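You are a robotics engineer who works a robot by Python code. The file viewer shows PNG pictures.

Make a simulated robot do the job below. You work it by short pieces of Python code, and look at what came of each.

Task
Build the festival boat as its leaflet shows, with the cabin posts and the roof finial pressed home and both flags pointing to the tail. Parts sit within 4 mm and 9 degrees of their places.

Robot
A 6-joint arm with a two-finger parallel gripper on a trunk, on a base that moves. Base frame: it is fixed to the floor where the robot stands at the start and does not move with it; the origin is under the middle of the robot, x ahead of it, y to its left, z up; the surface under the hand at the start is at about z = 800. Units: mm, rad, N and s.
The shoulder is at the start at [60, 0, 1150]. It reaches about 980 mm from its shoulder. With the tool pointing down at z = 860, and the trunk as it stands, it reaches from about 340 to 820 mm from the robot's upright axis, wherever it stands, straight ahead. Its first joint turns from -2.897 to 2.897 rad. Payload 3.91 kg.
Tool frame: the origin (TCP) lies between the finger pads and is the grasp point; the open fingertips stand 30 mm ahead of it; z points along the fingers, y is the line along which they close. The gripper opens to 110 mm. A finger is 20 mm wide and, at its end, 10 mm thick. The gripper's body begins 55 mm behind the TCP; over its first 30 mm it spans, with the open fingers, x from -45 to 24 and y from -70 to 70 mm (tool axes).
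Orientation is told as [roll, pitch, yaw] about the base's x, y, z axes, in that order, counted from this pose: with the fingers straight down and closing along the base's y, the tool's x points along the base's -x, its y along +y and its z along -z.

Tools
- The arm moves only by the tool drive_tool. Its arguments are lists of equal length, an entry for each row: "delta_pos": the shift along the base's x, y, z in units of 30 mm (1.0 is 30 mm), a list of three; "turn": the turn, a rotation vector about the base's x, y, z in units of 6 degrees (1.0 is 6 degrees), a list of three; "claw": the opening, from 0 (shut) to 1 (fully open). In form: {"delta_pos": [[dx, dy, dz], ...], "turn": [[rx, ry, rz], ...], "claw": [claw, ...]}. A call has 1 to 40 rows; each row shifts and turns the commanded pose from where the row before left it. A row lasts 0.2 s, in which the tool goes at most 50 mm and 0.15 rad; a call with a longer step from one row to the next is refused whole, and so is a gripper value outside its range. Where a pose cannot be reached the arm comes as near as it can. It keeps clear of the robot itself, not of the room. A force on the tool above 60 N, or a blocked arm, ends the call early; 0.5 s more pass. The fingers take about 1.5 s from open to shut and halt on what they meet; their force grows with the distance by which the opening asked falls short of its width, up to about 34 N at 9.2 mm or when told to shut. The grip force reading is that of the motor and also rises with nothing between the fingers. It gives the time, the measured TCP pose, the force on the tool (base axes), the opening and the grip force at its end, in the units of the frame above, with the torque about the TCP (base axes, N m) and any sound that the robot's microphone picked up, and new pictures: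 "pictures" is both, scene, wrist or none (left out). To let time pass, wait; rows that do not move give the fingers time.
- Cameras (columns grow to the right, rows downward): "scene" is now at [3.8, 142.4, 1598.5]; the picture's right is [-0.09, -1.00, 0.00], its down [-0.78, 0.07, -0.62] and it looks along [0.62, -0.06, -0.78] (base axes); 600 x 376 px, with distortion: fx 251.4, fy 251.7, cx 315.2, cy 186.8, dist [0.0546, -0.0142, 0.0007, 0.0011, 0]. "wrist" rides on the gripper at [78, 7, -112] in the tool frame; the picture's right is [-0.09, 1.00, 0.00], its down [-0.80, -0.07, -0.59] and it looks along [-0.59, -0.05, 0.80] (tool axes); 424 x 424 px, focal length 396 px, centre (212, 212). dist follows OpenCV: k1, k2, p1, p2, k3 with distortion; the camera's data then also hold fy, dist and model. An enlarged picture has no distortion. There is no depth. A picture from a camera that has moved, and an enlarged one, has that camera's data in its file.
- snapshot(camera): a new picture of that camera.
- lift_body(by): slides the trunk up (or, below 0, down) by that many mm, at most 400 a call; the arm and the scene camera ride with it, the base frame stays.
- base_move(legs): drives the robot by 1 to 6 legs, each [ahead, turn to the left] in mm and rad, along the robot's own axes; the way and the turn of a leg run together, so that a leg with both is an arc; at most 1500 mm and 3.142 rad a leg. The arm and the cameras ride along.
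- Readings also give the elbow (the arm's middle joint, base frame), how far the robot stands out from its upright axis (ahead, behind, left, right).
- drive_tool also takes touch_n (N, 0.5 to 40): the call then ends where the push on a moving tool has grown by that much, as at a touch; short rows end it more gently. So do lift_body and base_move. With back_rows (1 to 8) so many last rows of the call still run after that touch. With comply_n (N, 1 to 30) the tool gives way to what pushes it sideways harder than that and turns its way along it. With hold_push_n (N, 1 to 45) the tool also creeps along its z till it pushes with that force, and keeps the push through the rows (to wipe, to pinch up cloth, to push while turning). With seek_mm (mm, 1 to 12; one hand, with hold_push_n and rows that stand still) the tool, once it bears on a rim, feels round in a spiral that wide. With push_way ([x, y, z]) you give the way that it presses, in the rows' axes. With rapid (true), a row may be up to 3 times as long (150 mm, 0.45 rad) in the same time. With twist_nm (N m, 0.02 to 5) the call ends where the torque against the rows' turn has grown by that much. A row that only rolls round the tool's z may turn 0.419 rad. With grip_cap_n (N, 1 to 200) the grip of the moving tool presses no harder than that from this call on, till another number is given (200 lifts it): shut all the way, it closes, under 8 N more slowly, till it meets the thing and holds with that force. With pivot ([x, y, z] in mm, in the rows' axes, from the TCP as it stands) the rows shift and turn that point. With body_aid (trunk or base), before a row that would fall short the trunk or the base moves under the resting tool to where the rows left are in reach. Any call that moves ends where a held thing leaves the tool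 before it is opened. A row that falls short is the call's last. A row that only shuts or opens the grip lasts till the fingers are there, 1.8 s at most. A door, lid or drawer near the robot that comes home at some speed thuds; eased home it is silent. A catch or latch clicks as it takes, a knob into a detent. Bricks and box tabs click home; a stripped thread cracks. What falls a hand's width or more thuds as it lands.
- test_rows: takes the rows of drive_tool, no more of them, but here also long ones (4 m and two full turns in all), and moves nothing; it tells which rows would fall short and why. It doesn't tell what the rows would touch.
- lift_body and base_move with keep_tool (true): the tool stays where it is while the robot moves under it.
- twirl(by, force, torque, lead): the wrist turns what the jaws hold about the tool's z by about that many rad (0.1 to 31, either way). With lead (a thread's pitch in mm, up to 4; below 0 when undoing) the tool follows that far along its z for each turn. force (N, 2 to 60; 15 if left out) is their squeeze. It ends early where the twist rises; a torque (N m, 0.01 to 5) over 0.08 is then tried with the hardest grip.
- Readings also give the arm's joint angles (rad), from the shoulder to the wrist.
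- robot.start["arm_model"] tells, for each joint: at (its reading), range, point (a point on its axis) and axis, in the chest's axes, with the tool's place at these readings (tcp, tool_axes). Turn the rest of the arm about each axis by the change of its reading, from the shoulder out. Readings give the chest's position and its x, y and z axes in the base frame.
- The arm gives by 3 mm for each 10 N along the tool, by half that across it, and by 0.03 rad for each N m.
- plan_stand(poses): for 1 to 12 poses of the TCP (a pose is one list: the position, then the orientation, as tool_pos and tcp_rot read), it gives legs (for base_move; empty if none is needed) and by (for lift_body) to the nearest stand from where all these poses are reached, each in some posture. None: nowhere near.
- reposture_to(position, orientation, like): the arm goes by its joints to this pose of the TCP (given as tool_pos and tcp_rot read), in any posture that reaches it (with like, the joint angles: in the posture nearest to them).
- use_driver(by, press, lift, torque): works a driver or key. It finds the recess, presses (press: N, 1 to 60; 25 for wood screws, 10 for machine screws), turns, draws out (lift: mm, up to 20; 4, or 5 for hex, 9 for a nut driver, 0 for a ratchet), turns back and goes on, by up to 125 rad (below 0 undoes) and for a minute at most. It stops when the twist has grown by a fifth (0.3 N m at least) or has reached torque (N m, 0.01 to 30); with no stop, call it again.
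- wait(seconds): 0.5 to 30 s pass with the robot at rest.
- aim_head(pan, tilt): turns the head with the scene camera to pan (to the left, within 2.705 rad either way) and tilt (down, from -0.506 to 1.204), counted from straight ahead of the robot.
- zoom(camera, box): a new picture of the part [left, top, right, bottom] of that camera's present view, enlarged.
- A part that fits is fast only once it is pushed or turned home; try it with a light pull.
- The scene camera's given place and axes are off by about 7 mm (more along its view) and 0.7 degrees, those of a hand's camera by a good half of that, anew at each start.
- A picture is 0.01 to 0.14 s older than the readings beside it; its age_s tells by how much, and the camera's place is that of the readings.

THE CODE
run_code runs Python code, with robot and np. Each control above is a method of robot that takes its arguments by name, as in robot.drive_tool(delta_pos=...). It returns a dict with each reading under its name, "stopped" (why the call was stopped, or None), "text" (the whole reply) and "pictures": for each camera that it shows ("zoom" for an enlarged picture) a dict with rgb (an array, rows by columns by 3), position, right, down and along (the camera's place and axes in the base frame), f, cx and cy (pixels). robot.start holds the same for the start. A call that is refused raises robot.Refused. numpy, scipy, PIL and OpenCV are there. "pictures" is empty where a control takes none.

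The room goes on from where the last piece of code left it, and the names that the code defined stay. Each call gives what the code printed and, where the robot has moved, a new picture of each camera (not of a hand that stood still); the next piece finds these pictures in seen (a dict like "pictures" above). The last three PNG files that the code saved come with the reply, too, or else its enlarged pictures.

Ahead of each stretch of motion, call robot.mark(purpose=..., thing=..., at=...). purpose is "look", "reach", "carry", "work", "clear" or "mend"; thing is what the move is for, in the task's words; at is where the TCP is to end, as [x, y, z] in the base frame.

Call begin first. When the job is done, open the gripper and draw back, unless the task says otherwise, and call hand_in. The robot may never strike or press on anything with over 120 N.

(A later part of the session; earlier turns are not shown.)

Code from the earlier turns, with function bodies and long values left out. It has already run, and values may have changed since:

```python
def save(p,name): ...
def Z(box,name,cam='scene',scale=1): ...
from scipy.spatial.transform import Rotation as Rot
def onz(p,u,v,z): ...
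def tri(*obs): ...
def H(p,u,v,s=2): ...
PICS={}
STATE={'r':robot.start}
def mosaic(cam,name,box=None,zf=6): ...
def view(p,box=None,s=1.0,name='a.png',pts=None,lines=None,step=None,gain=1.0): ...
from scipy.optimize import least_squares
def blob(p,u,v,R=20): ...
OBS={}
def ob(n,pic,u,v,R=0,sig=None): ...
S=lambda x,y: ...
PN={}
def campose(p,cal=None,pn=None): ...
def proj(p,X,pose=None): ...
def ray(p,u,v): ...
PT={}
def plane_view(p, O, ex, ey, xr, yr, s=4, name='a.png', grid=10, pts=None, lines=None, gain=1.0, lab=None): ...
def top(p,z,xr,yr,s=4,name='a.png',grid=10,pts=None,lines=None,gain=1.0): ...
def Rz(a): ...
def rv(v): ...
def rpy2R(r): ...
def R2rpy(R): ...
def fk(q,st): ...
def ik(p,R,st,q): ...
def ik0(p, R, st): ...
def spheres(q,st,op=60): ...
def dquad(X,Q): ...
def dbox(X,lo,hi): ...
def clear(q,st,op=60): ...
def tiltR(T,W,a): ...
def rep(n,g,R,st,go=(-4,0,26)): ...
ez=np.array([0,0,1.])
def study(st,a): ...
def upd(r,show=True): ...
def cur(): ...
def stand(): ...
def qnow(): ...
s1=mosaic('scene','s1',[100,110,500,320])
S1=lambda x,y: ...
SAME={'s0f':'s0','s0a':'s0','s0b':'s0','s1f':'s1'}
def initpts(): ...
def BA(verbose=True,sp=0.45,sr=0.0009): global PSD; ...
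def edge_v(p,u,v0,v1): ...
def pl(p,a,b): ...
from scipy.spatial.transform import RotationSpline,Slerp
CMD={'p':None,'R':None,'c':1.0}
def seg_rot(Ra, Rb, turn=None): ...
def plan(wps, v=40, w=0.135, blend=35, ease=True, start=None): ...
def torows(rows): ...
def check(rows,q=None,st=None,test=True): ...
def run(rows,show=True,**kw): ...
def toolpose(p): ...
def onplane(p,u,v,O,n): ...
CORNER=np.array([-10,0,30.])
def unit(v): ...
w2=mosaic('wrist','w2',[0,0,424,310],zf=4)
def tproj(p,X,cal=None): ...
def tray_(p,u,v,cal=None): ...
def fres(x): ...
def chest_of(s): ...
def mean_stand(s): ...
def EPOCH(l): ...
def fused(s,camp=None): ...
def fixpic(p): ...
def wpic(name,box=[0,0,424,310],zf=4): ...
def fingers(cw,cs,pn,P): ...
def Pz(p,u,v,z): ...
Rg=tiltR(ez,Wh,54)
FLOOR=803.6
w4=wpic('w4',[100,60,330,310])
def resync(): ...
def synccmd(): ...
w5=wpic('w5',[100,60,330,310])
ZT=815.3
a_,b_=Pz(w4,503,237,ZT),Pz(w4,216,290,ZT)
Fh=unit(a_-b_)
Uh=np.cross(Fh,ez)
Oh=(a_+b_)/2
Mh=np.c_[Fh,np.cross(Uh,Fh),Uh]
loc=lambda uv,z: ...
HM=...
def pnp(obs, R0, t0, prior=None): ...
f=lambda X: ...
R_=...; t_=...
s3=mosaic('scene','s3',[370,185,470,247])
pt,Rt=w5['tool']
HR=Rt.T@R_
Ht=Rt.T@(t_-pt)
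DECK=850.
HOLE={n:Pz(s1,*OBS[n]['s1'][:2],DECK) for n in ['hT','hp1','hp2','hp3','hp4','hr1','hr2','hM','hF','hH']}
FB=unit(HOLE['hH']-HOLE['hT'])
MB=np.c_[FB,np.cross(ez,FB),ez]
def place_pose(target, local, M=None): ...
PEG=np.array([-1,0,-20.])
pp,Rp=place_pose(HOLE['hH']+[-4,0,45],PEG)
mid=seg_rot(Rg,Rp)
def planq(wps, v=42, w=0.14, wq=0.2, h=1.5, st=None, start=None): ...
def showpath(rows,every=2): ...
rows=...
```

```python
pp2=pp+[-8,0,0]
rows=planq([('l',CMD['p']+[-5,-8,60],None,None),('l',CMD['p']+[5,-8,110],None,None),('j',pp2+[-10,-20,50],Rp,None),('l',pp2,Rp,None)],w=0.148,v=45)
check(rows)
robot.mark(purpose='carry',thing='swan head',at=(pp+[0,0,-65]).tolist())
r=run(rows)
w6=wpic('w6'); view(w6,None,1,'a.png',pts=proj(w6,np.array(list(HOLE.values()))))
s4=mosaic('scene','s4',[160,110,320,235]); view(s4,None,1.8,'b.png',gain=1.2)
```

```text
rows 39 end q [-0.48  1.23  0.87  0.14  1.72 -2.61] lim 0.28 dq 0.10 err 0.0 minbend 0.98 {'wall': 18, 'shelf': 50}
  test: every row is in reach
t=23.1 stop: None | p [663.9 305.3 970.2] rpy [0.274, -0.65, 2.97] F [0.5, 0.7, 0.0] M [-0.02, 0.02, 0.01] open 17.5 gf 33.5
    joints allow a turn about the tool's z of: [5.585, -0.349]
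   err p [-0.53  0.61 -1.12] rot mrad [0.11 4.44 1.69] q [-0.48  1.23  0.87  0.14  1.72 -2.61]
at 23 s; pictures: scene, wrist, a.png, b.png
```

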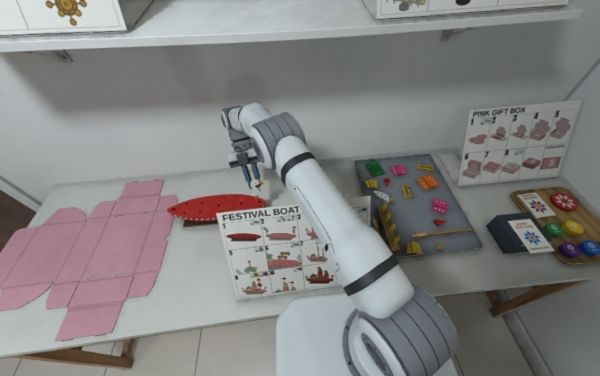

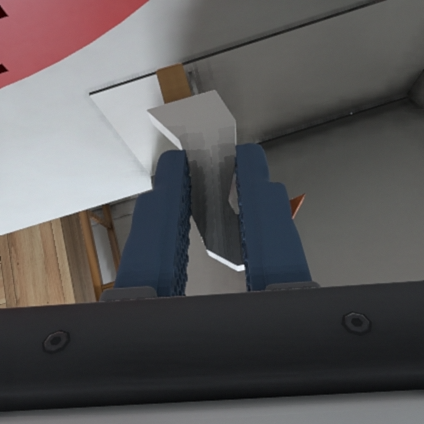

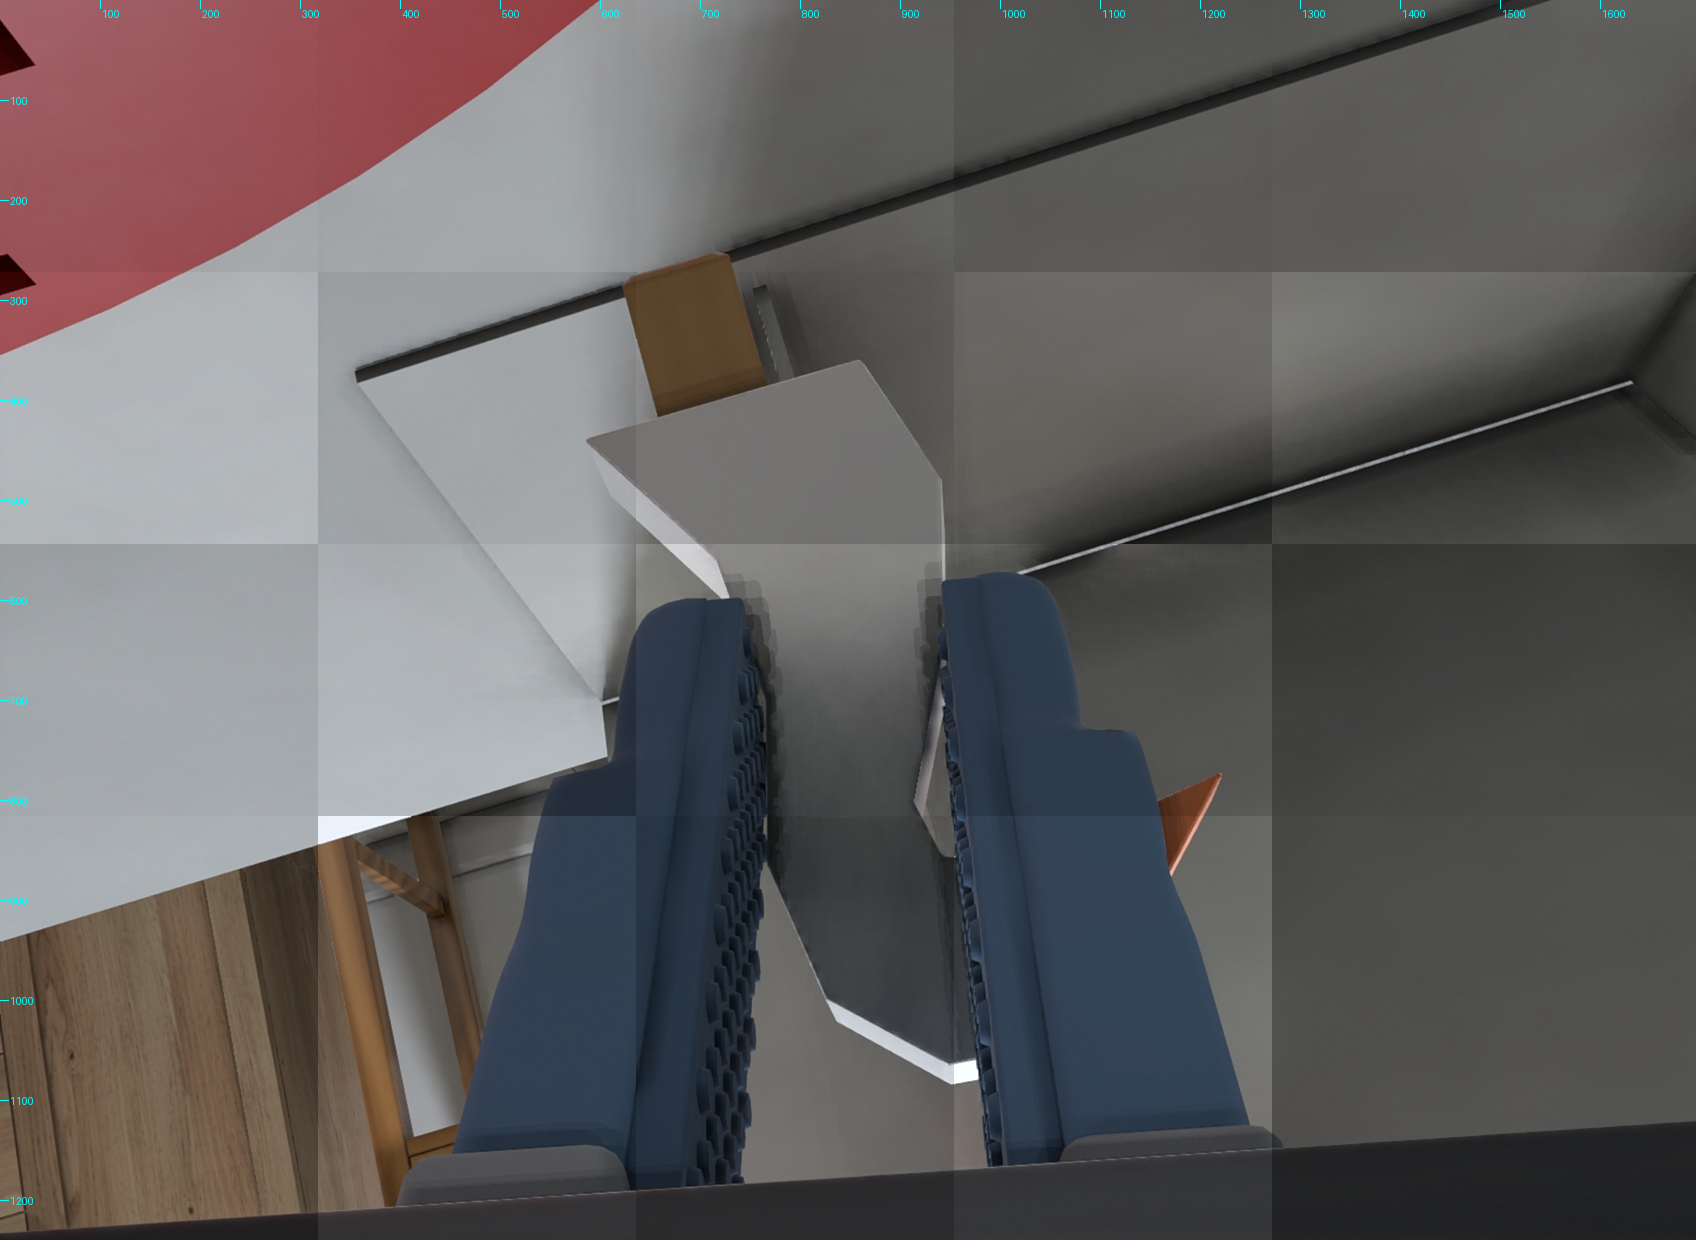

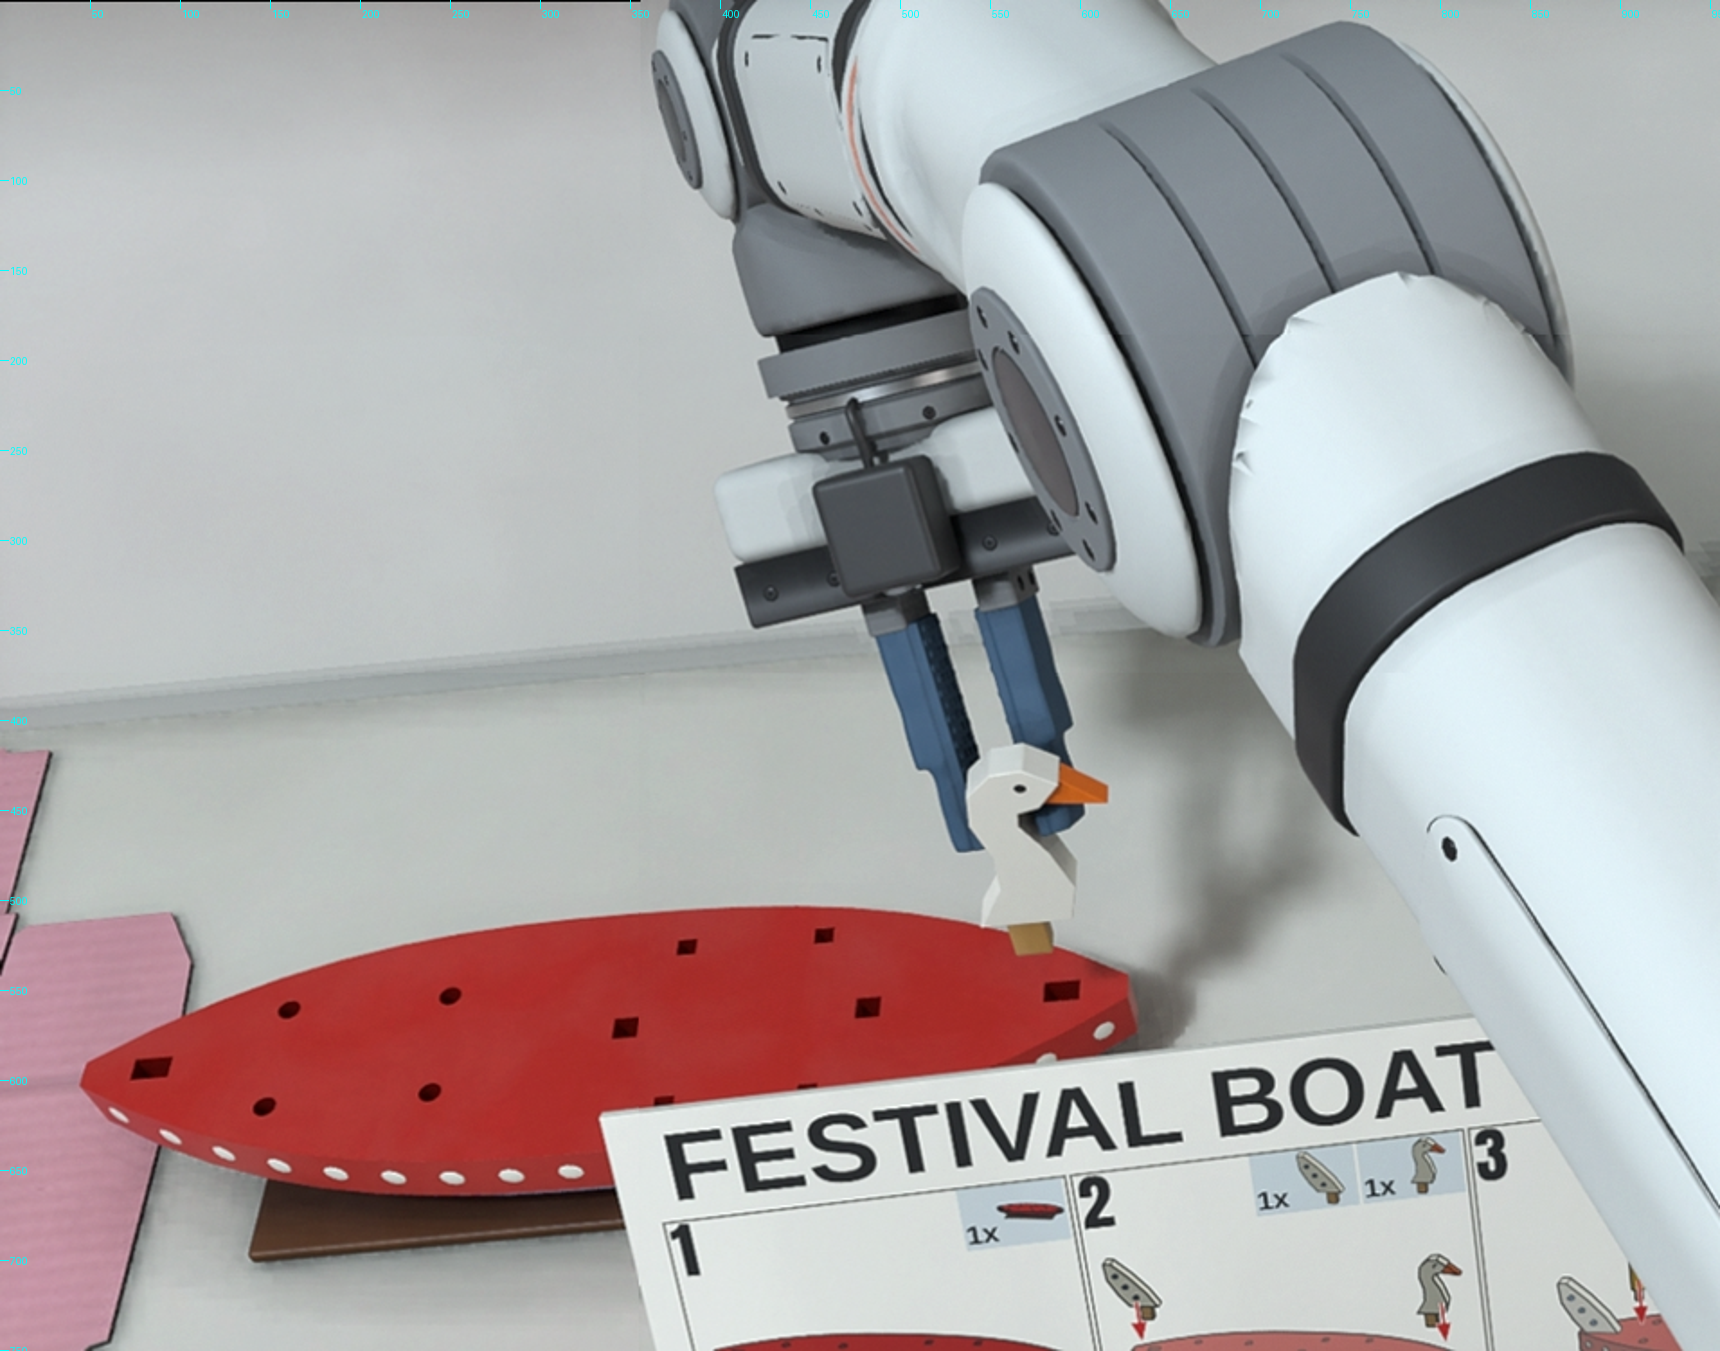

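```python
SAME['s4']='s1';SAME['s3']='s1';SAME['s2']='s1';SAME['s2a']='s1'
for k in ('s2','s2a','s3','s4'): print(k,PICS[k]['position'],s1['position'],(PICS[k]['along']-s1['along'])*1000)
view(s4,[500,390,660,580],7,'a.png',gain=1.1,step=20)
```

```text
s2 [  89.8  142.5 1632.3] [  91.4  142.4 1632.3] [ 0.5 -0.1  0.4]
s2a [  89.8  142.5 1632.3] [  91.4  142.4 1632.3] [ 0.5 -0.1  0.4]
s3 [  89.6  142.4 1632.4] [  91.4  142.4 1632.3] [ 0.6 -0.1  0.5]
s4 [  90.   142.5 1632.3] [  91.4  142.4 1632.3] [ 0.3 -0.1  0.3]
at 23 s; pictures: a.png
```

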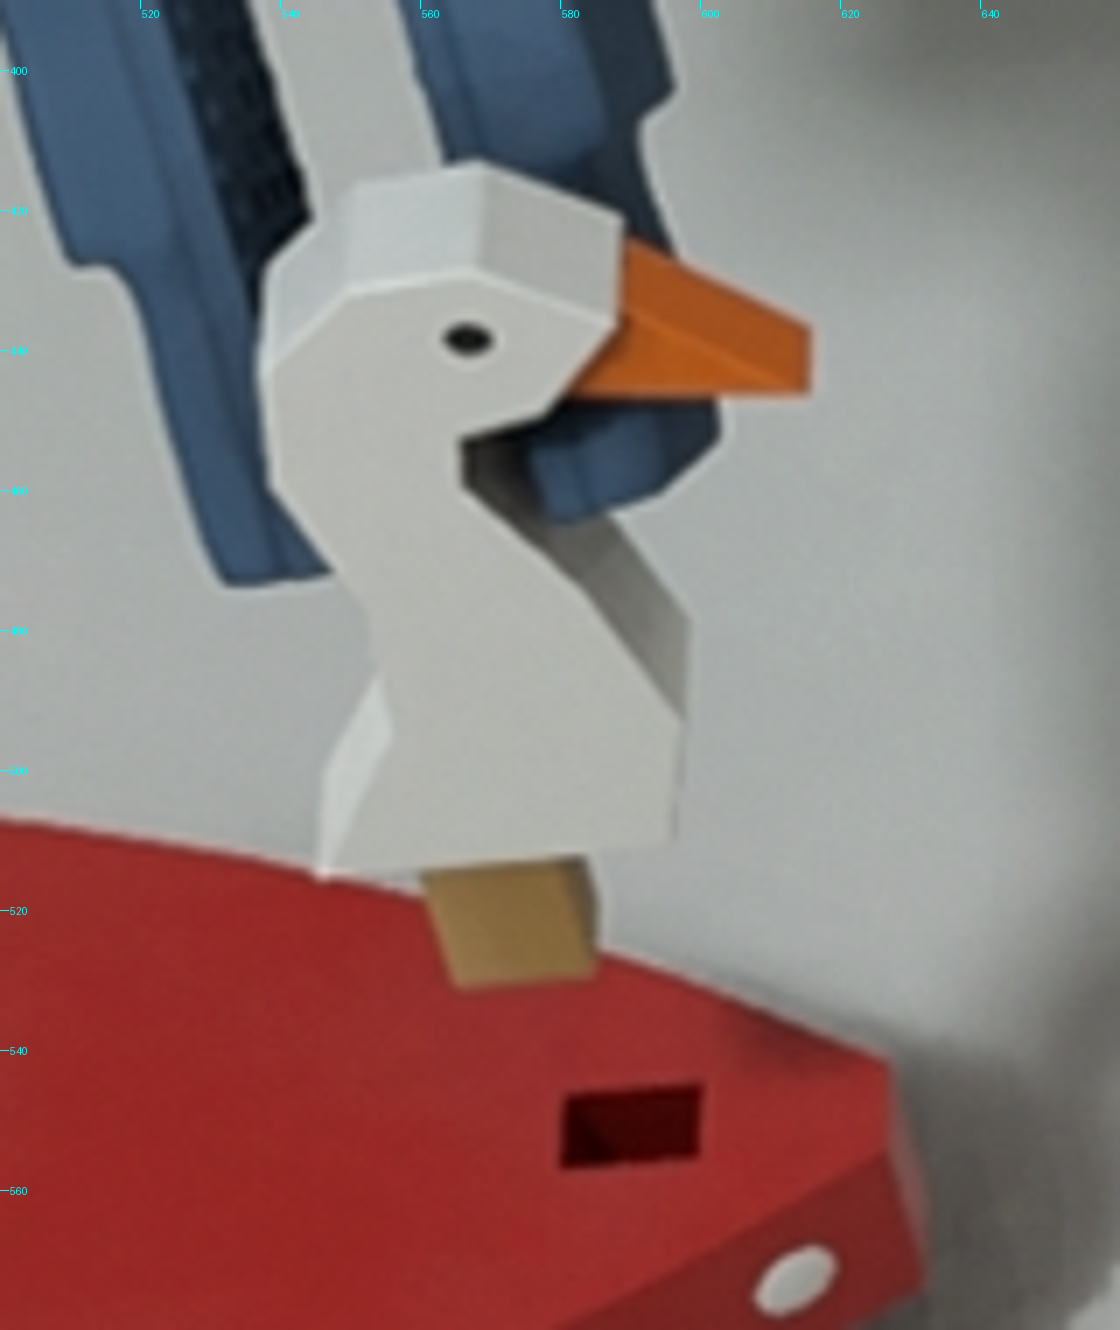

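```python
def likescene(p,ref):
    for k in ('position','right','down','along'): p[k]=ref[k]
    PN[p['name']]=PN.get(ref['name'],np.zeros(6)); SAME[p['name']]=SAME.get(ref['name'],ref['name'])
for k in ('s2','s2a','s3','s4'): likescene(PICS[k],s1)
for n in ('hH','hF','hM','hT'):
    uv=proj(s4,HOLE[n])[0]; print(n,np.array(blob(s4,*uv,R=16))-uv)
def flipN(v): v=np.array(v,float); v[1]*=-1; return v
V4=lambda x,y:np.array([500+x/7,390+y/7])
def shifted(p,d): return lambda X:proj(p,X)+d
wobs=dict(ba=(586,440),bf=(861,360),ch=(940,479),th=(913,803),a1=(716,556),a4=(828,999),pa=(623,286),pf=(729,256),beak=(1222,773))
sobs=[(flipN(HM['ba']),V4(318,880)),(flipN(HM['bf']),V4(675,840)),(flipN(HM['ch']),V4(680,720)),(HM['ch'],V4(691,622)),(flipN(HM['eye']),V4(468,339)),(flipN(HM['beak']),V4(809,394)),(HM['beak'],V4(811,329)),(flipN(HM['th']),V4(464,486)),(flipN(HM['pa']),V4(455,988)),(flipN(HM['pf']),V4(594,972))]
def holexy(n,zd,d,ref=s1): u,v=OBS[n][ref['name']][:2]; return Pz(ref,u-d[0],v-d[1],zd)
pt,Rt=w6['tool']; Rw=Rt@HR; tw=pt+Rt@Ht
def res(x):
    R=rv(x[3:6]/100)@Rw;t=tw+x[:3];d=x[6:8];zd=x[8]
    e=[(proj(w6,R@HM[k]+t)[0]-uv)/2 for k,uv in wobs.items()]
    e+=[(proj(s4,R@X+t)[0]+d-uv)/0.5 for X,uv in sobs]
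    e.append((proj(w6,holexy('hF',zd,d)+MB@[4.3,-4.3,0])[0]-(35,65))/3)
    e.append(d/4)
    return np.concatenate(e)
s=least_squares(res,[0,0,0,0,0,0,0,0,850.]); print(s.x,np.sqrt(np.diag(np.linalg.inv(s.jac.T@s.jac))),np.sqrt((s.fun**2).mean())); print(s.fun.round(1))
print('rot deg',np.degrees(s.x[3:6]/100)); print({n:holexy(n,s.x[8],s.x[6:8]) for n in ('hH','hT')})
```

```text
hH [-0.15 -0.96]
hF [ 0.28 -1.05]
hM [ 0.45 -1.58]
hT [ 0.62 -0.92]
[  0.91   0.15   0.57  -0.29   2.87  -0.49   0.76  -0.07 848.94] [0.31 0.08 0.17 0.17 0.38 0.66 0.21 0.63 0.39] 1.407037001081414
[ 0.7 -0.2 -1.5  0.4 -1.5  0.1 -2.  -1.7  2.4  1.  -1.2 -1.2 -0.1 -0.8 -0.5  0.2  3.2  2.4  0.  -1.  -2.   2.2  0.2  1.7 -1.2 -2.1 -0.6  1.2  2.5
 -1.8  2.7 -0.8 -1.7  1.4  0.4 -0.7  0.3 -0.1  0.5 -0.4  0.2 -0. ]
rot deg [-0.17  1.65 -0.28]
{'hH': array([652.52, 305.6 , 848.94]), 'hT': array([650.28, 615.75, 848.94])}
at 23 s; pictures: none, as the robot has not moved
```

```python
R_=rv(s.x[3:6]/100)@Rw;t_=tw+s.x[:3]; HR=Rt.T@R_; Ht=Rt.T@(t_-pt)
DECK=849.
d_=s.x[6:8]+np.array([-0.3,1.1])
HOLE={n:holexy(n,DECK,d_) for n in HOLE}; print(HOLE['hH'])
def goto(p,R,c=None,v=30,**kw):
    # relative move from the fused present pose
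    pt,Rt=fused(STATE['r']); dp=np.array(p)-pt; dR=R@Rt.T
    rows=plan([(CMD['p']+dp,dR@CMD['R'],c)],v=v,**kw); return rows
pp,Rp=place_pose(HOLE['hH']+[0,0,7],PEG)
rows=goto(pp,Rp,v=20); check(rows)
r=run(rows)
w7=wpic('w7',[0,0,330,280]); 
s5=mosaic('scene','s5',[160,160,300,235]); likescene(s5,s1)
def rect(c,a,b,M=None):
    M=MB if M is None else M
    return np.array([c+M@[i*a,j*b,0] for i,j in [(1,1),(1,-1),(-1,-1),(-1,1),(1,1)]])
view(w7,None,1.2,'a.png',lines=[proj(w7,rect(HOLE['hH'],6.3,4.3)),proj(w7,rect(HOLE['hF'],4.3,4.3))],gain=1.3)
view(s5,[500,120,660,290],7,'b.png',gain=1.1,step=20)
```

```text
[653.3  305.44 849.  ]
rows 3 end q [-0.48  1.3   0.8   0.13  1.68 -2.61] lim 0.30 dq 0.04 err 0.0 minbend 1.68 {'wall': 24}
  test: every row is in reach
t=24.2 stop: None | p [674.7 305.4 933.6] rpy [0.261, -0.617, 2.977] F [0.0, 0.0, 0.0] M [0.01, 0.01, -0.01] open 17.5 gf 33.9
    joints allow a turn about the tool's z of: [5.585, -0.349]
   err p [-1.08  0.85  0.29] rot mrad [ 2.22  2.43 -3.17] q [-0.48  1.3   0.81  0.13  1.68 -2.61]
at 24 s; pictures: scene, wrist, a.png, b.png
```

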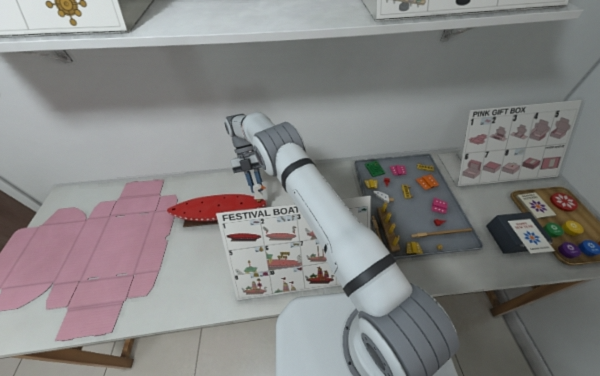

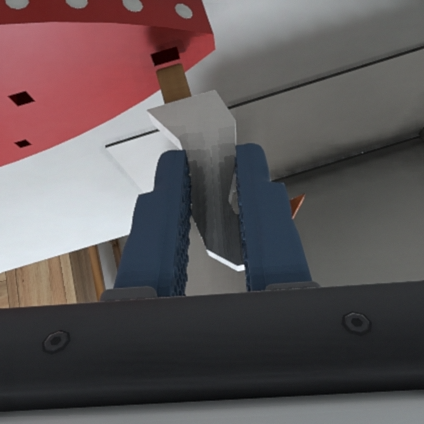

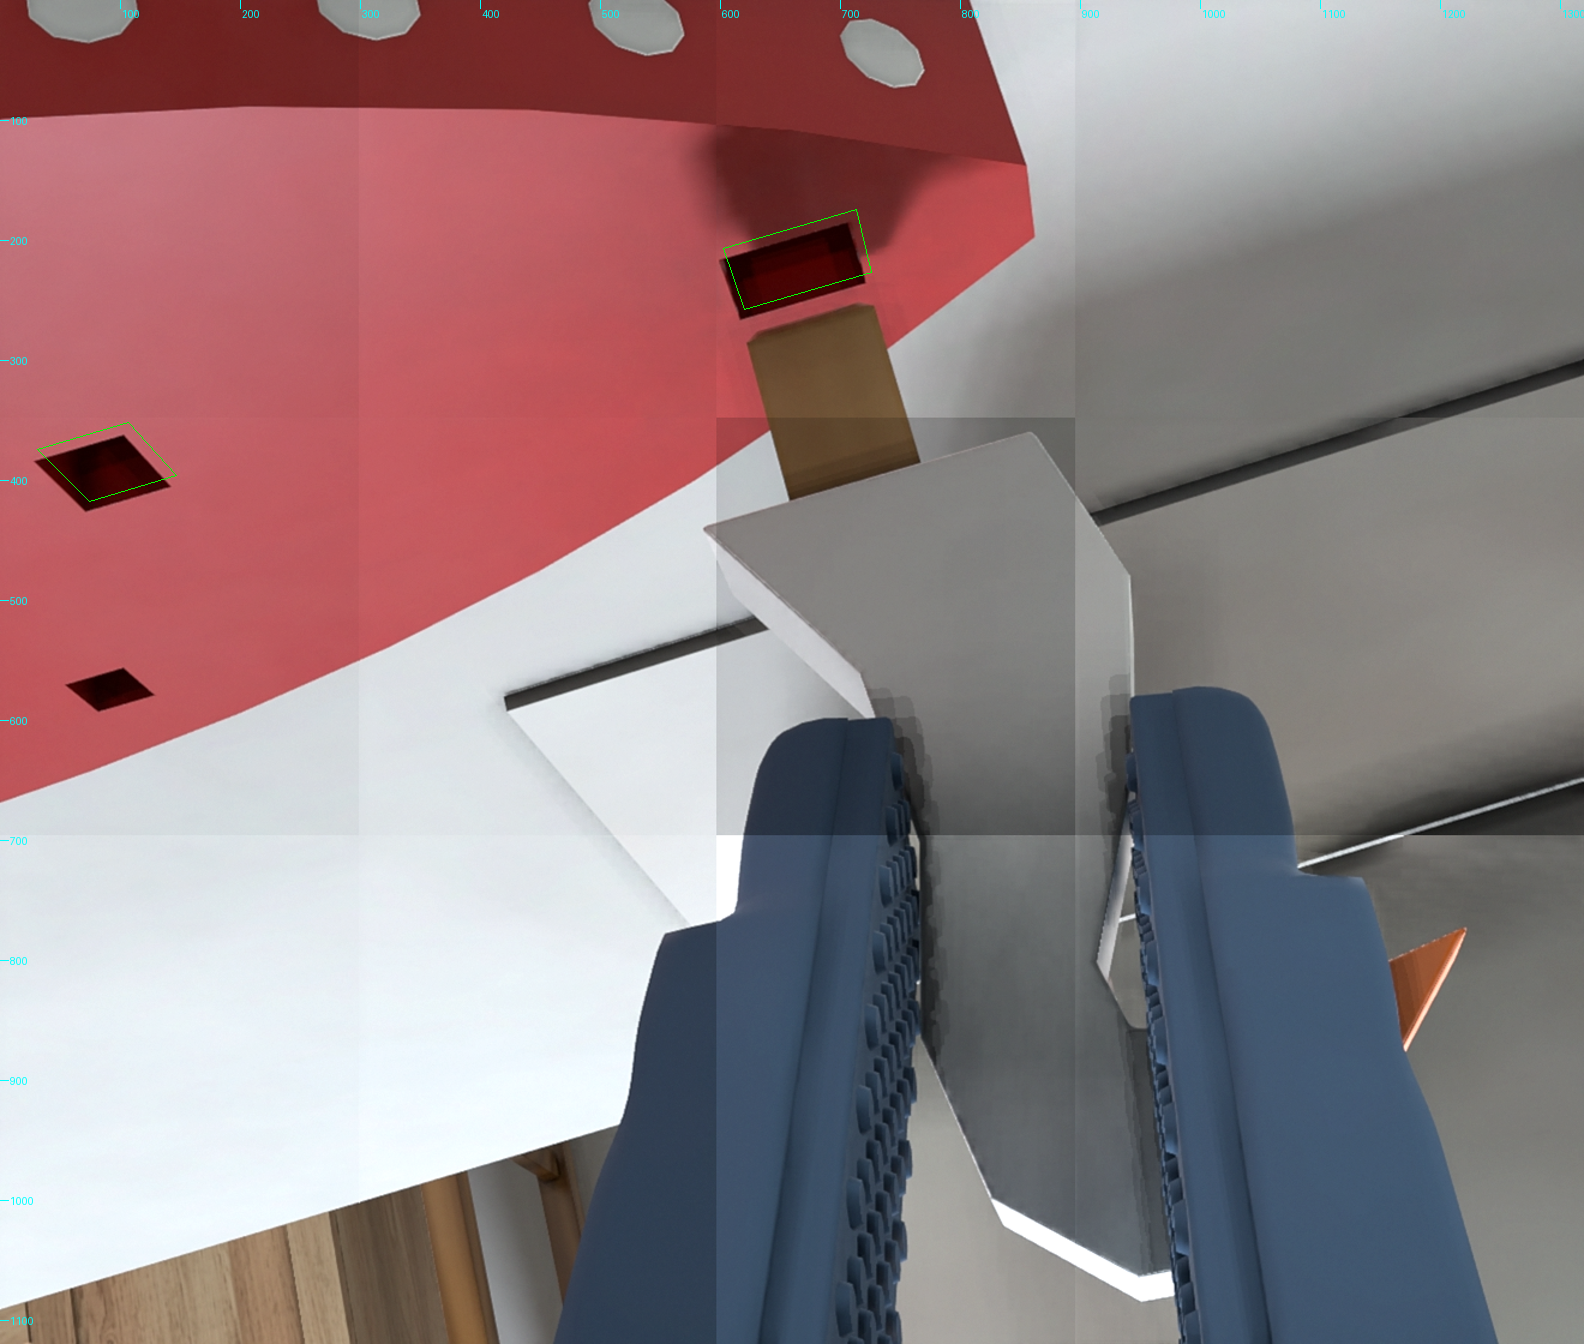

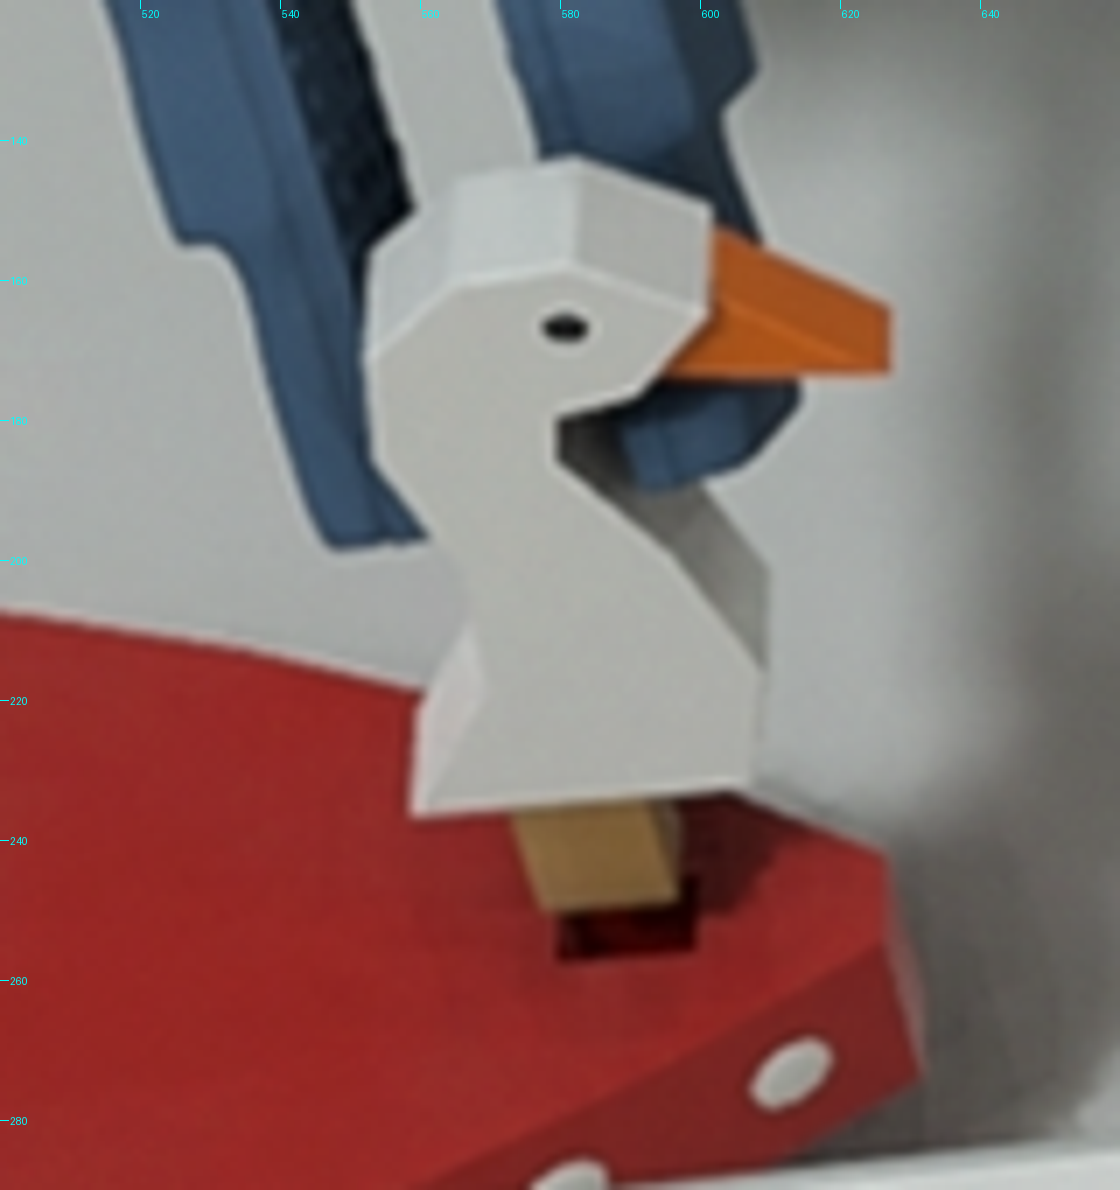

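```python
pt,Rt=w7['tool']; Rw=Rt@HR; tw=pt+Rt@Ht
V5=lambda x,y:np.array([500+x/7,120+y/7])
sobs=[(flipN(HM['ba']),V5(410,817)),(flipN(HM['bf']),V5(750,783)),(flipN(HM['eye']),V5(565,328)),(flipN(HM['beak']),V5(889,373)),(flipN(HM['pa']),V5(543,910)),(flipN(HM['pf']),V5(676,898))]
D=np.array([uv-proj(s5,Rw@X+tw)[0] for X,uv in sobs]); print(D); d=D[[0,1,4,5]].mean(0)
D=np.array([np.array(uv)-proj(w7,Rw@HM[k]+tw)[0] for k,uv in wobs.items()]); print(D); dw=D[[0,1,6,7]].mean(0)
wc=np.array([(849,223),(866,282),(740,319),(720,260)])/1.2
def res(x):
    c=x[:3];Q=rect(c,x[3],x[4]);Qs=proj(s5,Q)+d
    return np.r_[((proj(w7,Q[:4])+dw-wc)/1.5).ravel(),(Qs[0]-V5(698,878))/.4,(Qs[1]-V5(695,950))/.4,(Qs[2]-V5(560,962))/.4]
s=least_squares(res,np.r_[HOLE['hH'],6.2,4.2]); print(s.x,s.fun)
tip=Rw@PEG+tw; print('tip',tip,'to slot',s.x[:3]-tip, 'tilt',np.degrees(Rot.from_matrix(Rw@MB.T).as_rotvec()))
```

```text
[[ 1.38  0.66]
 [ 1.98 -0.35]
 [ 2.15 -0.47]
 [ 0.52  0.77]
 [ 1.73  0.23]
 [ 1.73  0.35]]
[[-1.42  0.43]
 [ 2.99 -0.82]
 [ 2.92 -0.18]
 [ 4.09  3.42]
 [-4.82 -2.04]
 [ 2.37  2.48]
 [ 0.18  1.58]
 [ 0.97 -0.39]
 [-6.47 -4.87]]
[653.04 306.21 849.74   6.15   4.08] [ 0.65 -0.17 -0.58 -0.03  0.53 -0.52  0.35  0.24 -0.1  -0.45 -0.13  0.31 -1.33  0.21]
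tip [652.39 306.09 857.31] to slot [ 0.65  0.12 -7.56] tilt [ 0.13 -0.09 -0.17]
at 24 s; pictures: none, as the robot has not moved
```

```python
def down(dxy,depth,step=2.0,touch=8,first=None,**kw):
    p=CMD['p'].copy();R=CMD['R'];c=CMD['c'];rows=[]
    first=first or step
    p=p+[dxy[0],dxy[1],-first]; rows.append((p,R,c)); n=int(np.ceil((depth-first)/step))
    for k in range(1,n+1): rows.append((p-[0,0,(depth-first)*k/n],R,c))
    p0=fused(STATE['r'])[0]; c0=CMD['p'].copy()
    r=run(rows,touch_n=touch,**kw); p1=fused(r)[0]
    if r['stopped']: CMD['p']=np.array([rows[0][0][0],rows[0][0][1],c0[2]+p1[2]-p0[2]]); CMD['R']=R
    print('   moved',p1-p0); return r
r=down((0.65,0.12),28.2,2.0,8,first=3)
w8=wpic('w8',[60,0,330,280]); view(w8,None,1,'a.png',gain=1.3)
s6=mosaic('scene','s6',[160,160,300,235]); likescene(s6,s1); view(s6,[500,120,660,290],5,'b.png',gain=1.1,step=20)
```

```text
t=27.2 stop: None | p [674.5 305.6 907.4] rpy [0.26, -0.617, 2.978] F [-1.0, -1.1, 2.4] M [-0.03, 0.11, -0.01] open 17.5 gf 33.8
    joints allow a turn about the tool's z of: [5.585, -0.349]
   err p [-1.93  0.93  2.29] rot mrad [ 3.03  2.29 -2.75] q [-0.48  1.36  0.77  0.13  1.67 -2.61]
   moved [  0.35   0.36 -27.11]
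at 27 s; pictures: scene, wrist, a.png, b.png
```

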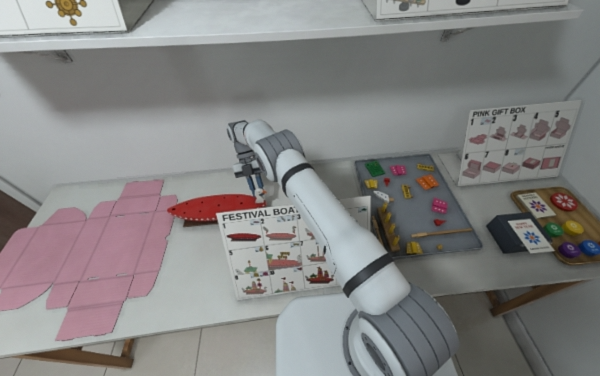

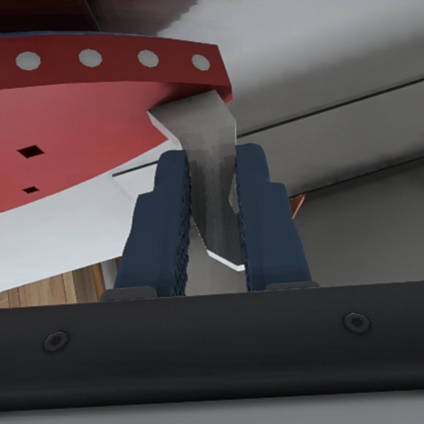

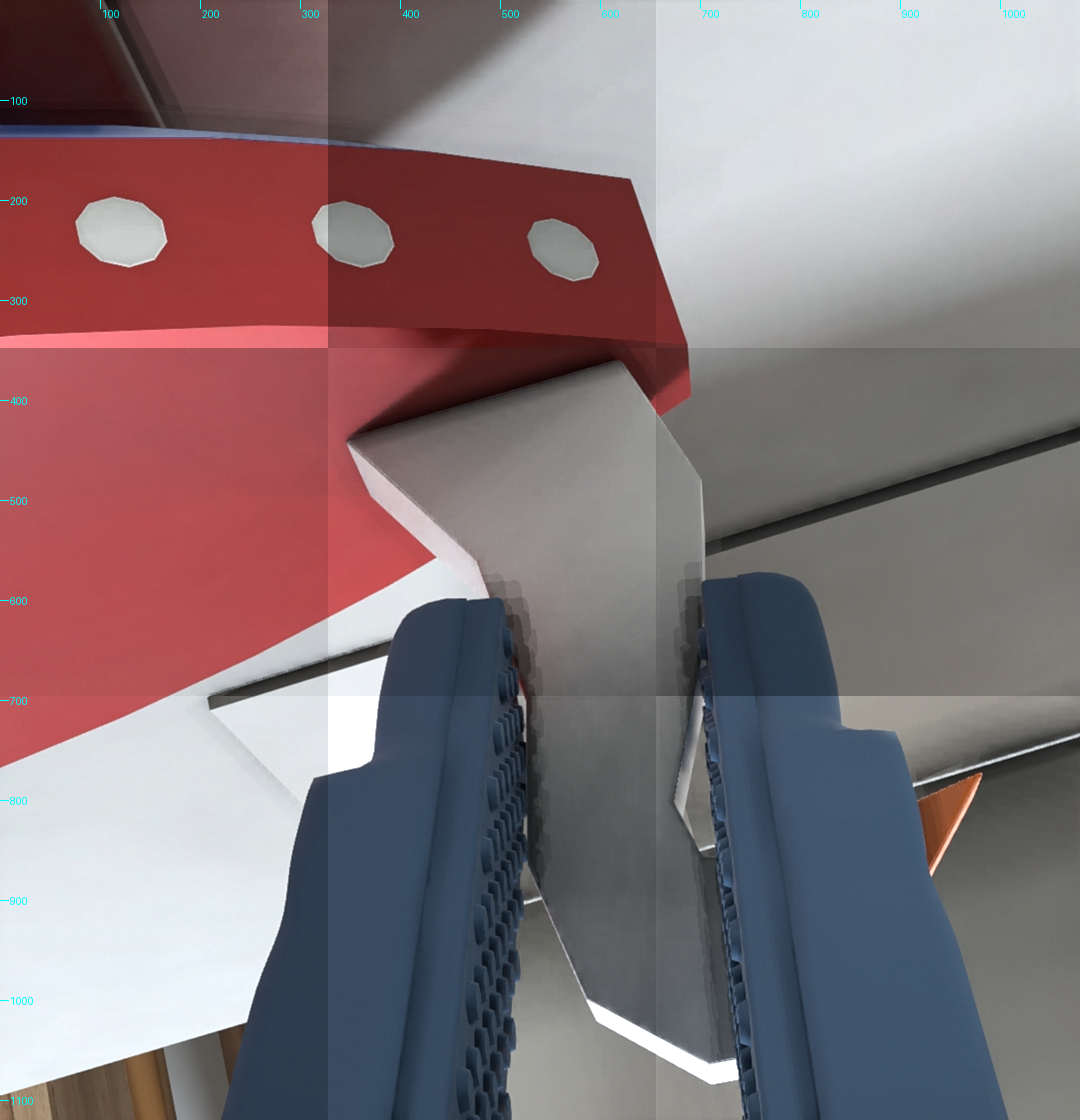

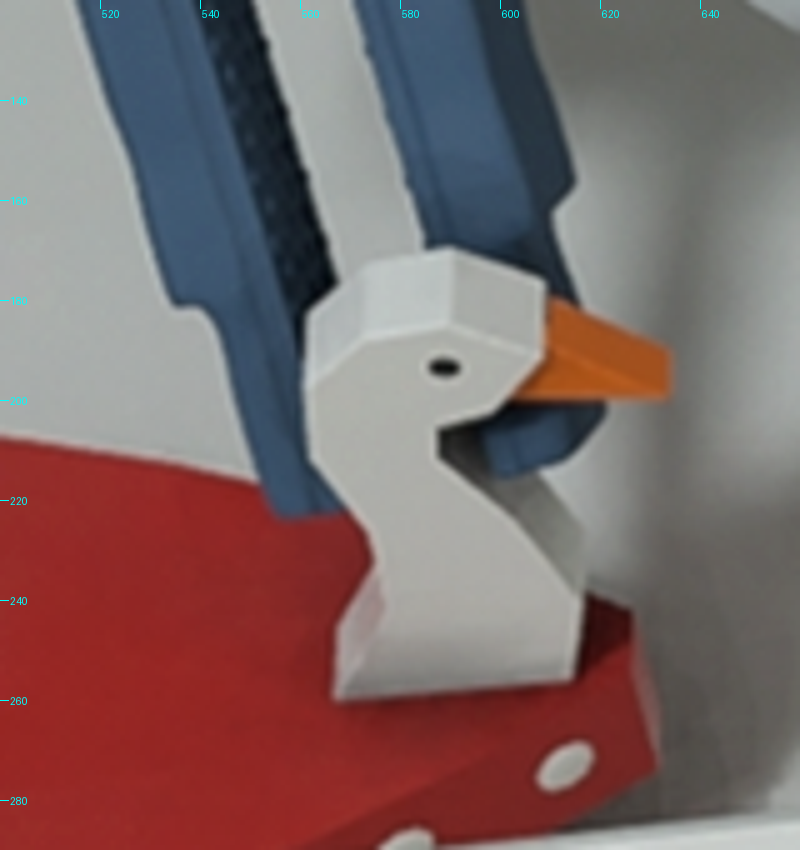

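```python
ob('hF','w7',*np.mean([(35,461),(124,435),(171,486),(86,511)],0)/1.2,sig=1.5)
ob('hH','w7',*wc.mean(0),sig=1.5)
OBS['hr4']={}; ob('hr4','w7',*np.mean([(66,684),(124,668),(155,695),(99,711)],0)/1.2,sig=1.5)
BA(1,sp=0.7)
for n in ['hH','hF','hT','hp1','t1','t3']: print(n,PT[n].round(1),PSD[n].round(1))
top(w2,815.4,(620,700),(-230,-135),12,'a.png',5)
```

```text
wrist [-0.91 -3.14  5.26  5.97  3.31  3.78] +- [0.26 0.23 0.48 1.08 1.24 1.85]
scene [ 2.42  1.86 -2.02 -1.62 -6.5   2.69] +- [1.5  1.35 1.26 1.33 1.57 1.96]
w3 6 rms 0.23 [-0.19 -0.56  0.01 -0.11 -0.02  0.13] []
w7 2 rms 0.04 [-0.02 -0.21 -0.08 -0.05 -0.01  0.05] []
hH [652.7 305.9 849.3] [0.9 0.7 0.9]
hF [652.1 373.2 849.4] [1.  0.8 0.9]
hT [652.4 618.  846.9] [4.6 3.7 5.9]
hp1 [669.9 574.  850.2] [4.7 3.4 5.8]
t1 [ 674.7 -163.3  815. ] [0.6 0.4 0.9]
t3 [ 652.1 -188.5  814.9] [0.6 0.4 0.9]
at 27 s; pictures: a.png
```

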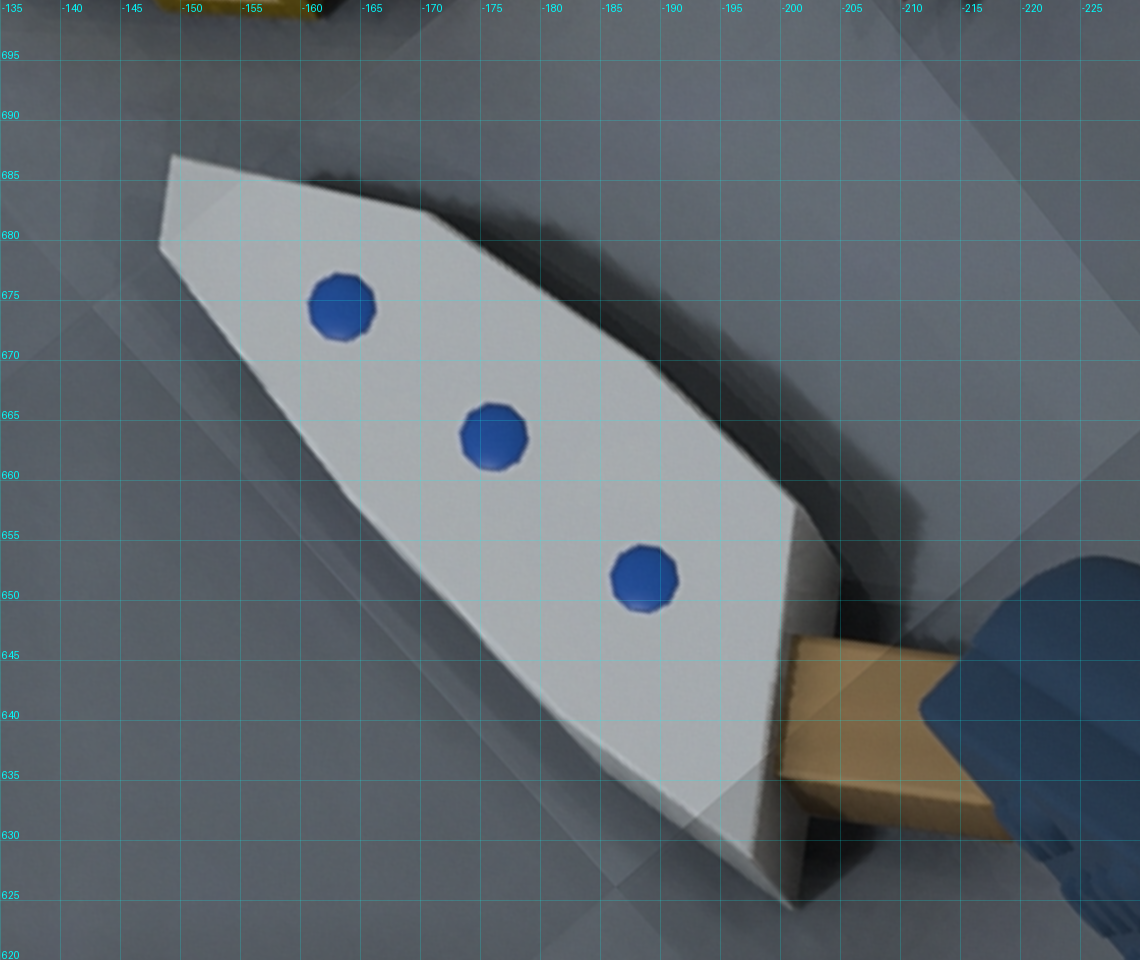

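```python
ZT=815.2
TV={k:np.array([*v,ZT]) for k,v in dict(A0=(657.9,-201.4),A1=(670,-188.8),A2=(682.3,-170.6),A3=(687,-149.4),F3=(679.4,-148.3),F2=(658.6,-164),F1=(640.3,-181.7),F0=(628.7,-197.7)).items()}
Wt=unit([np.sin(np.radians(45)),np.cos(np.radians(45)),0]); Ct=np.cross(Wt,ez)
g=TV['A0']+15.5*Wt; g=g+Ct*((TV['F1']+TV['F2'])/2-g)@Ct*0 if False else g+Ct*(((TV['F1']+TV['F2'])/2-g)@Ct)/2; g[2]=FLOOR+0.9
Rg=tiltR(ez,Wt,55); pg=g-Rg@CORNER; print(g,pg,((TV['F1']+TV['F2'])/2-TV['A1'])@Ct)
p0=CMD['p'].copy();R0c=CMD['R'].copy()
rel=[(p0+[1.5,0,-0.5],R0c,0.27),(p0+[4,0,-0.5],R0c,0.40),(p0+[5,0,-0.5],R0c,0.55),(p0+[5,0,-0.5],R0c,0.69),(p0+[5,0,-0.5],R0c,0.69),(p0+[5,0,-0.5],R0c,0.69)]
rows=planq([('l',p0+[0,0,60],None,None),('j',pg+[0,0,75],Rg,0.42),('l',pg+[0,0,30],Rg,0.42)],start=(p0+[5,0,-0.5],R0c,0.69,qnow()),w=0.148)
check(rel+rows); showpath(rows)
```

```text
[ 659.61 -181.19  804.5 ] [ 672.93 -167.87  829.9 ] -25.809397513308966
rows 27 end q [ 0.08  1.31  1.19 -0.68  1.43 -0.48] lim 0.30 dq 0.14 err 0.0 minbend 1.43 {'leaf': 76, 'wall': -3}
  test: every row is in reach
[680. 305. 919.] [-0.59 -0.17 -0.79] [ 0.81 -0.13 -0.58] 0.69
[683. 285. 960.] [-0.59 -0.18 -0.79] [ 0.81 -0.24 -0.54] 0.68
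[696. 232. 949.] [-0.58 -0.23 -0.78] [ 0.77 -0.49 -0.42] 0.65
[706. 178. 939.] [-0.57 -0.28 -0.77] [ 0.67 -0.7  -0.24] 0.62
[712. 122. 930.] [-0.56 -0.34 -0.75] [ 0.54 -0.84 -0.03] 0.59
[713.  66. 923.] [-0.56 -0.39 -0.73] [ 0.37 -0.91  0.19] 0.56
[710.   8. 917.] [-0.57 -0.44 -0.7 ] [ 0.18 -0.89  0.41] 0.53
[703. -49. 912.] [-0.57 -0.49 -0.66] [-0.02 -0.8   0.6 ] 0.49
[ 691. -107.  908.] [-0.57 -0.53 -0.62] [-0.21 -0.64  0.74] 0.46
[ 676. -160.  900.] [-0.58 -0.57 -0.58] [-0.38 -0.44  0.81] 0.43
[ 673. -168.  860.] [-0.58 -0.58 -0.57] [-0.41 -0.41  0.82] 0.42
at 27 s; pictures: scene, wrist
```

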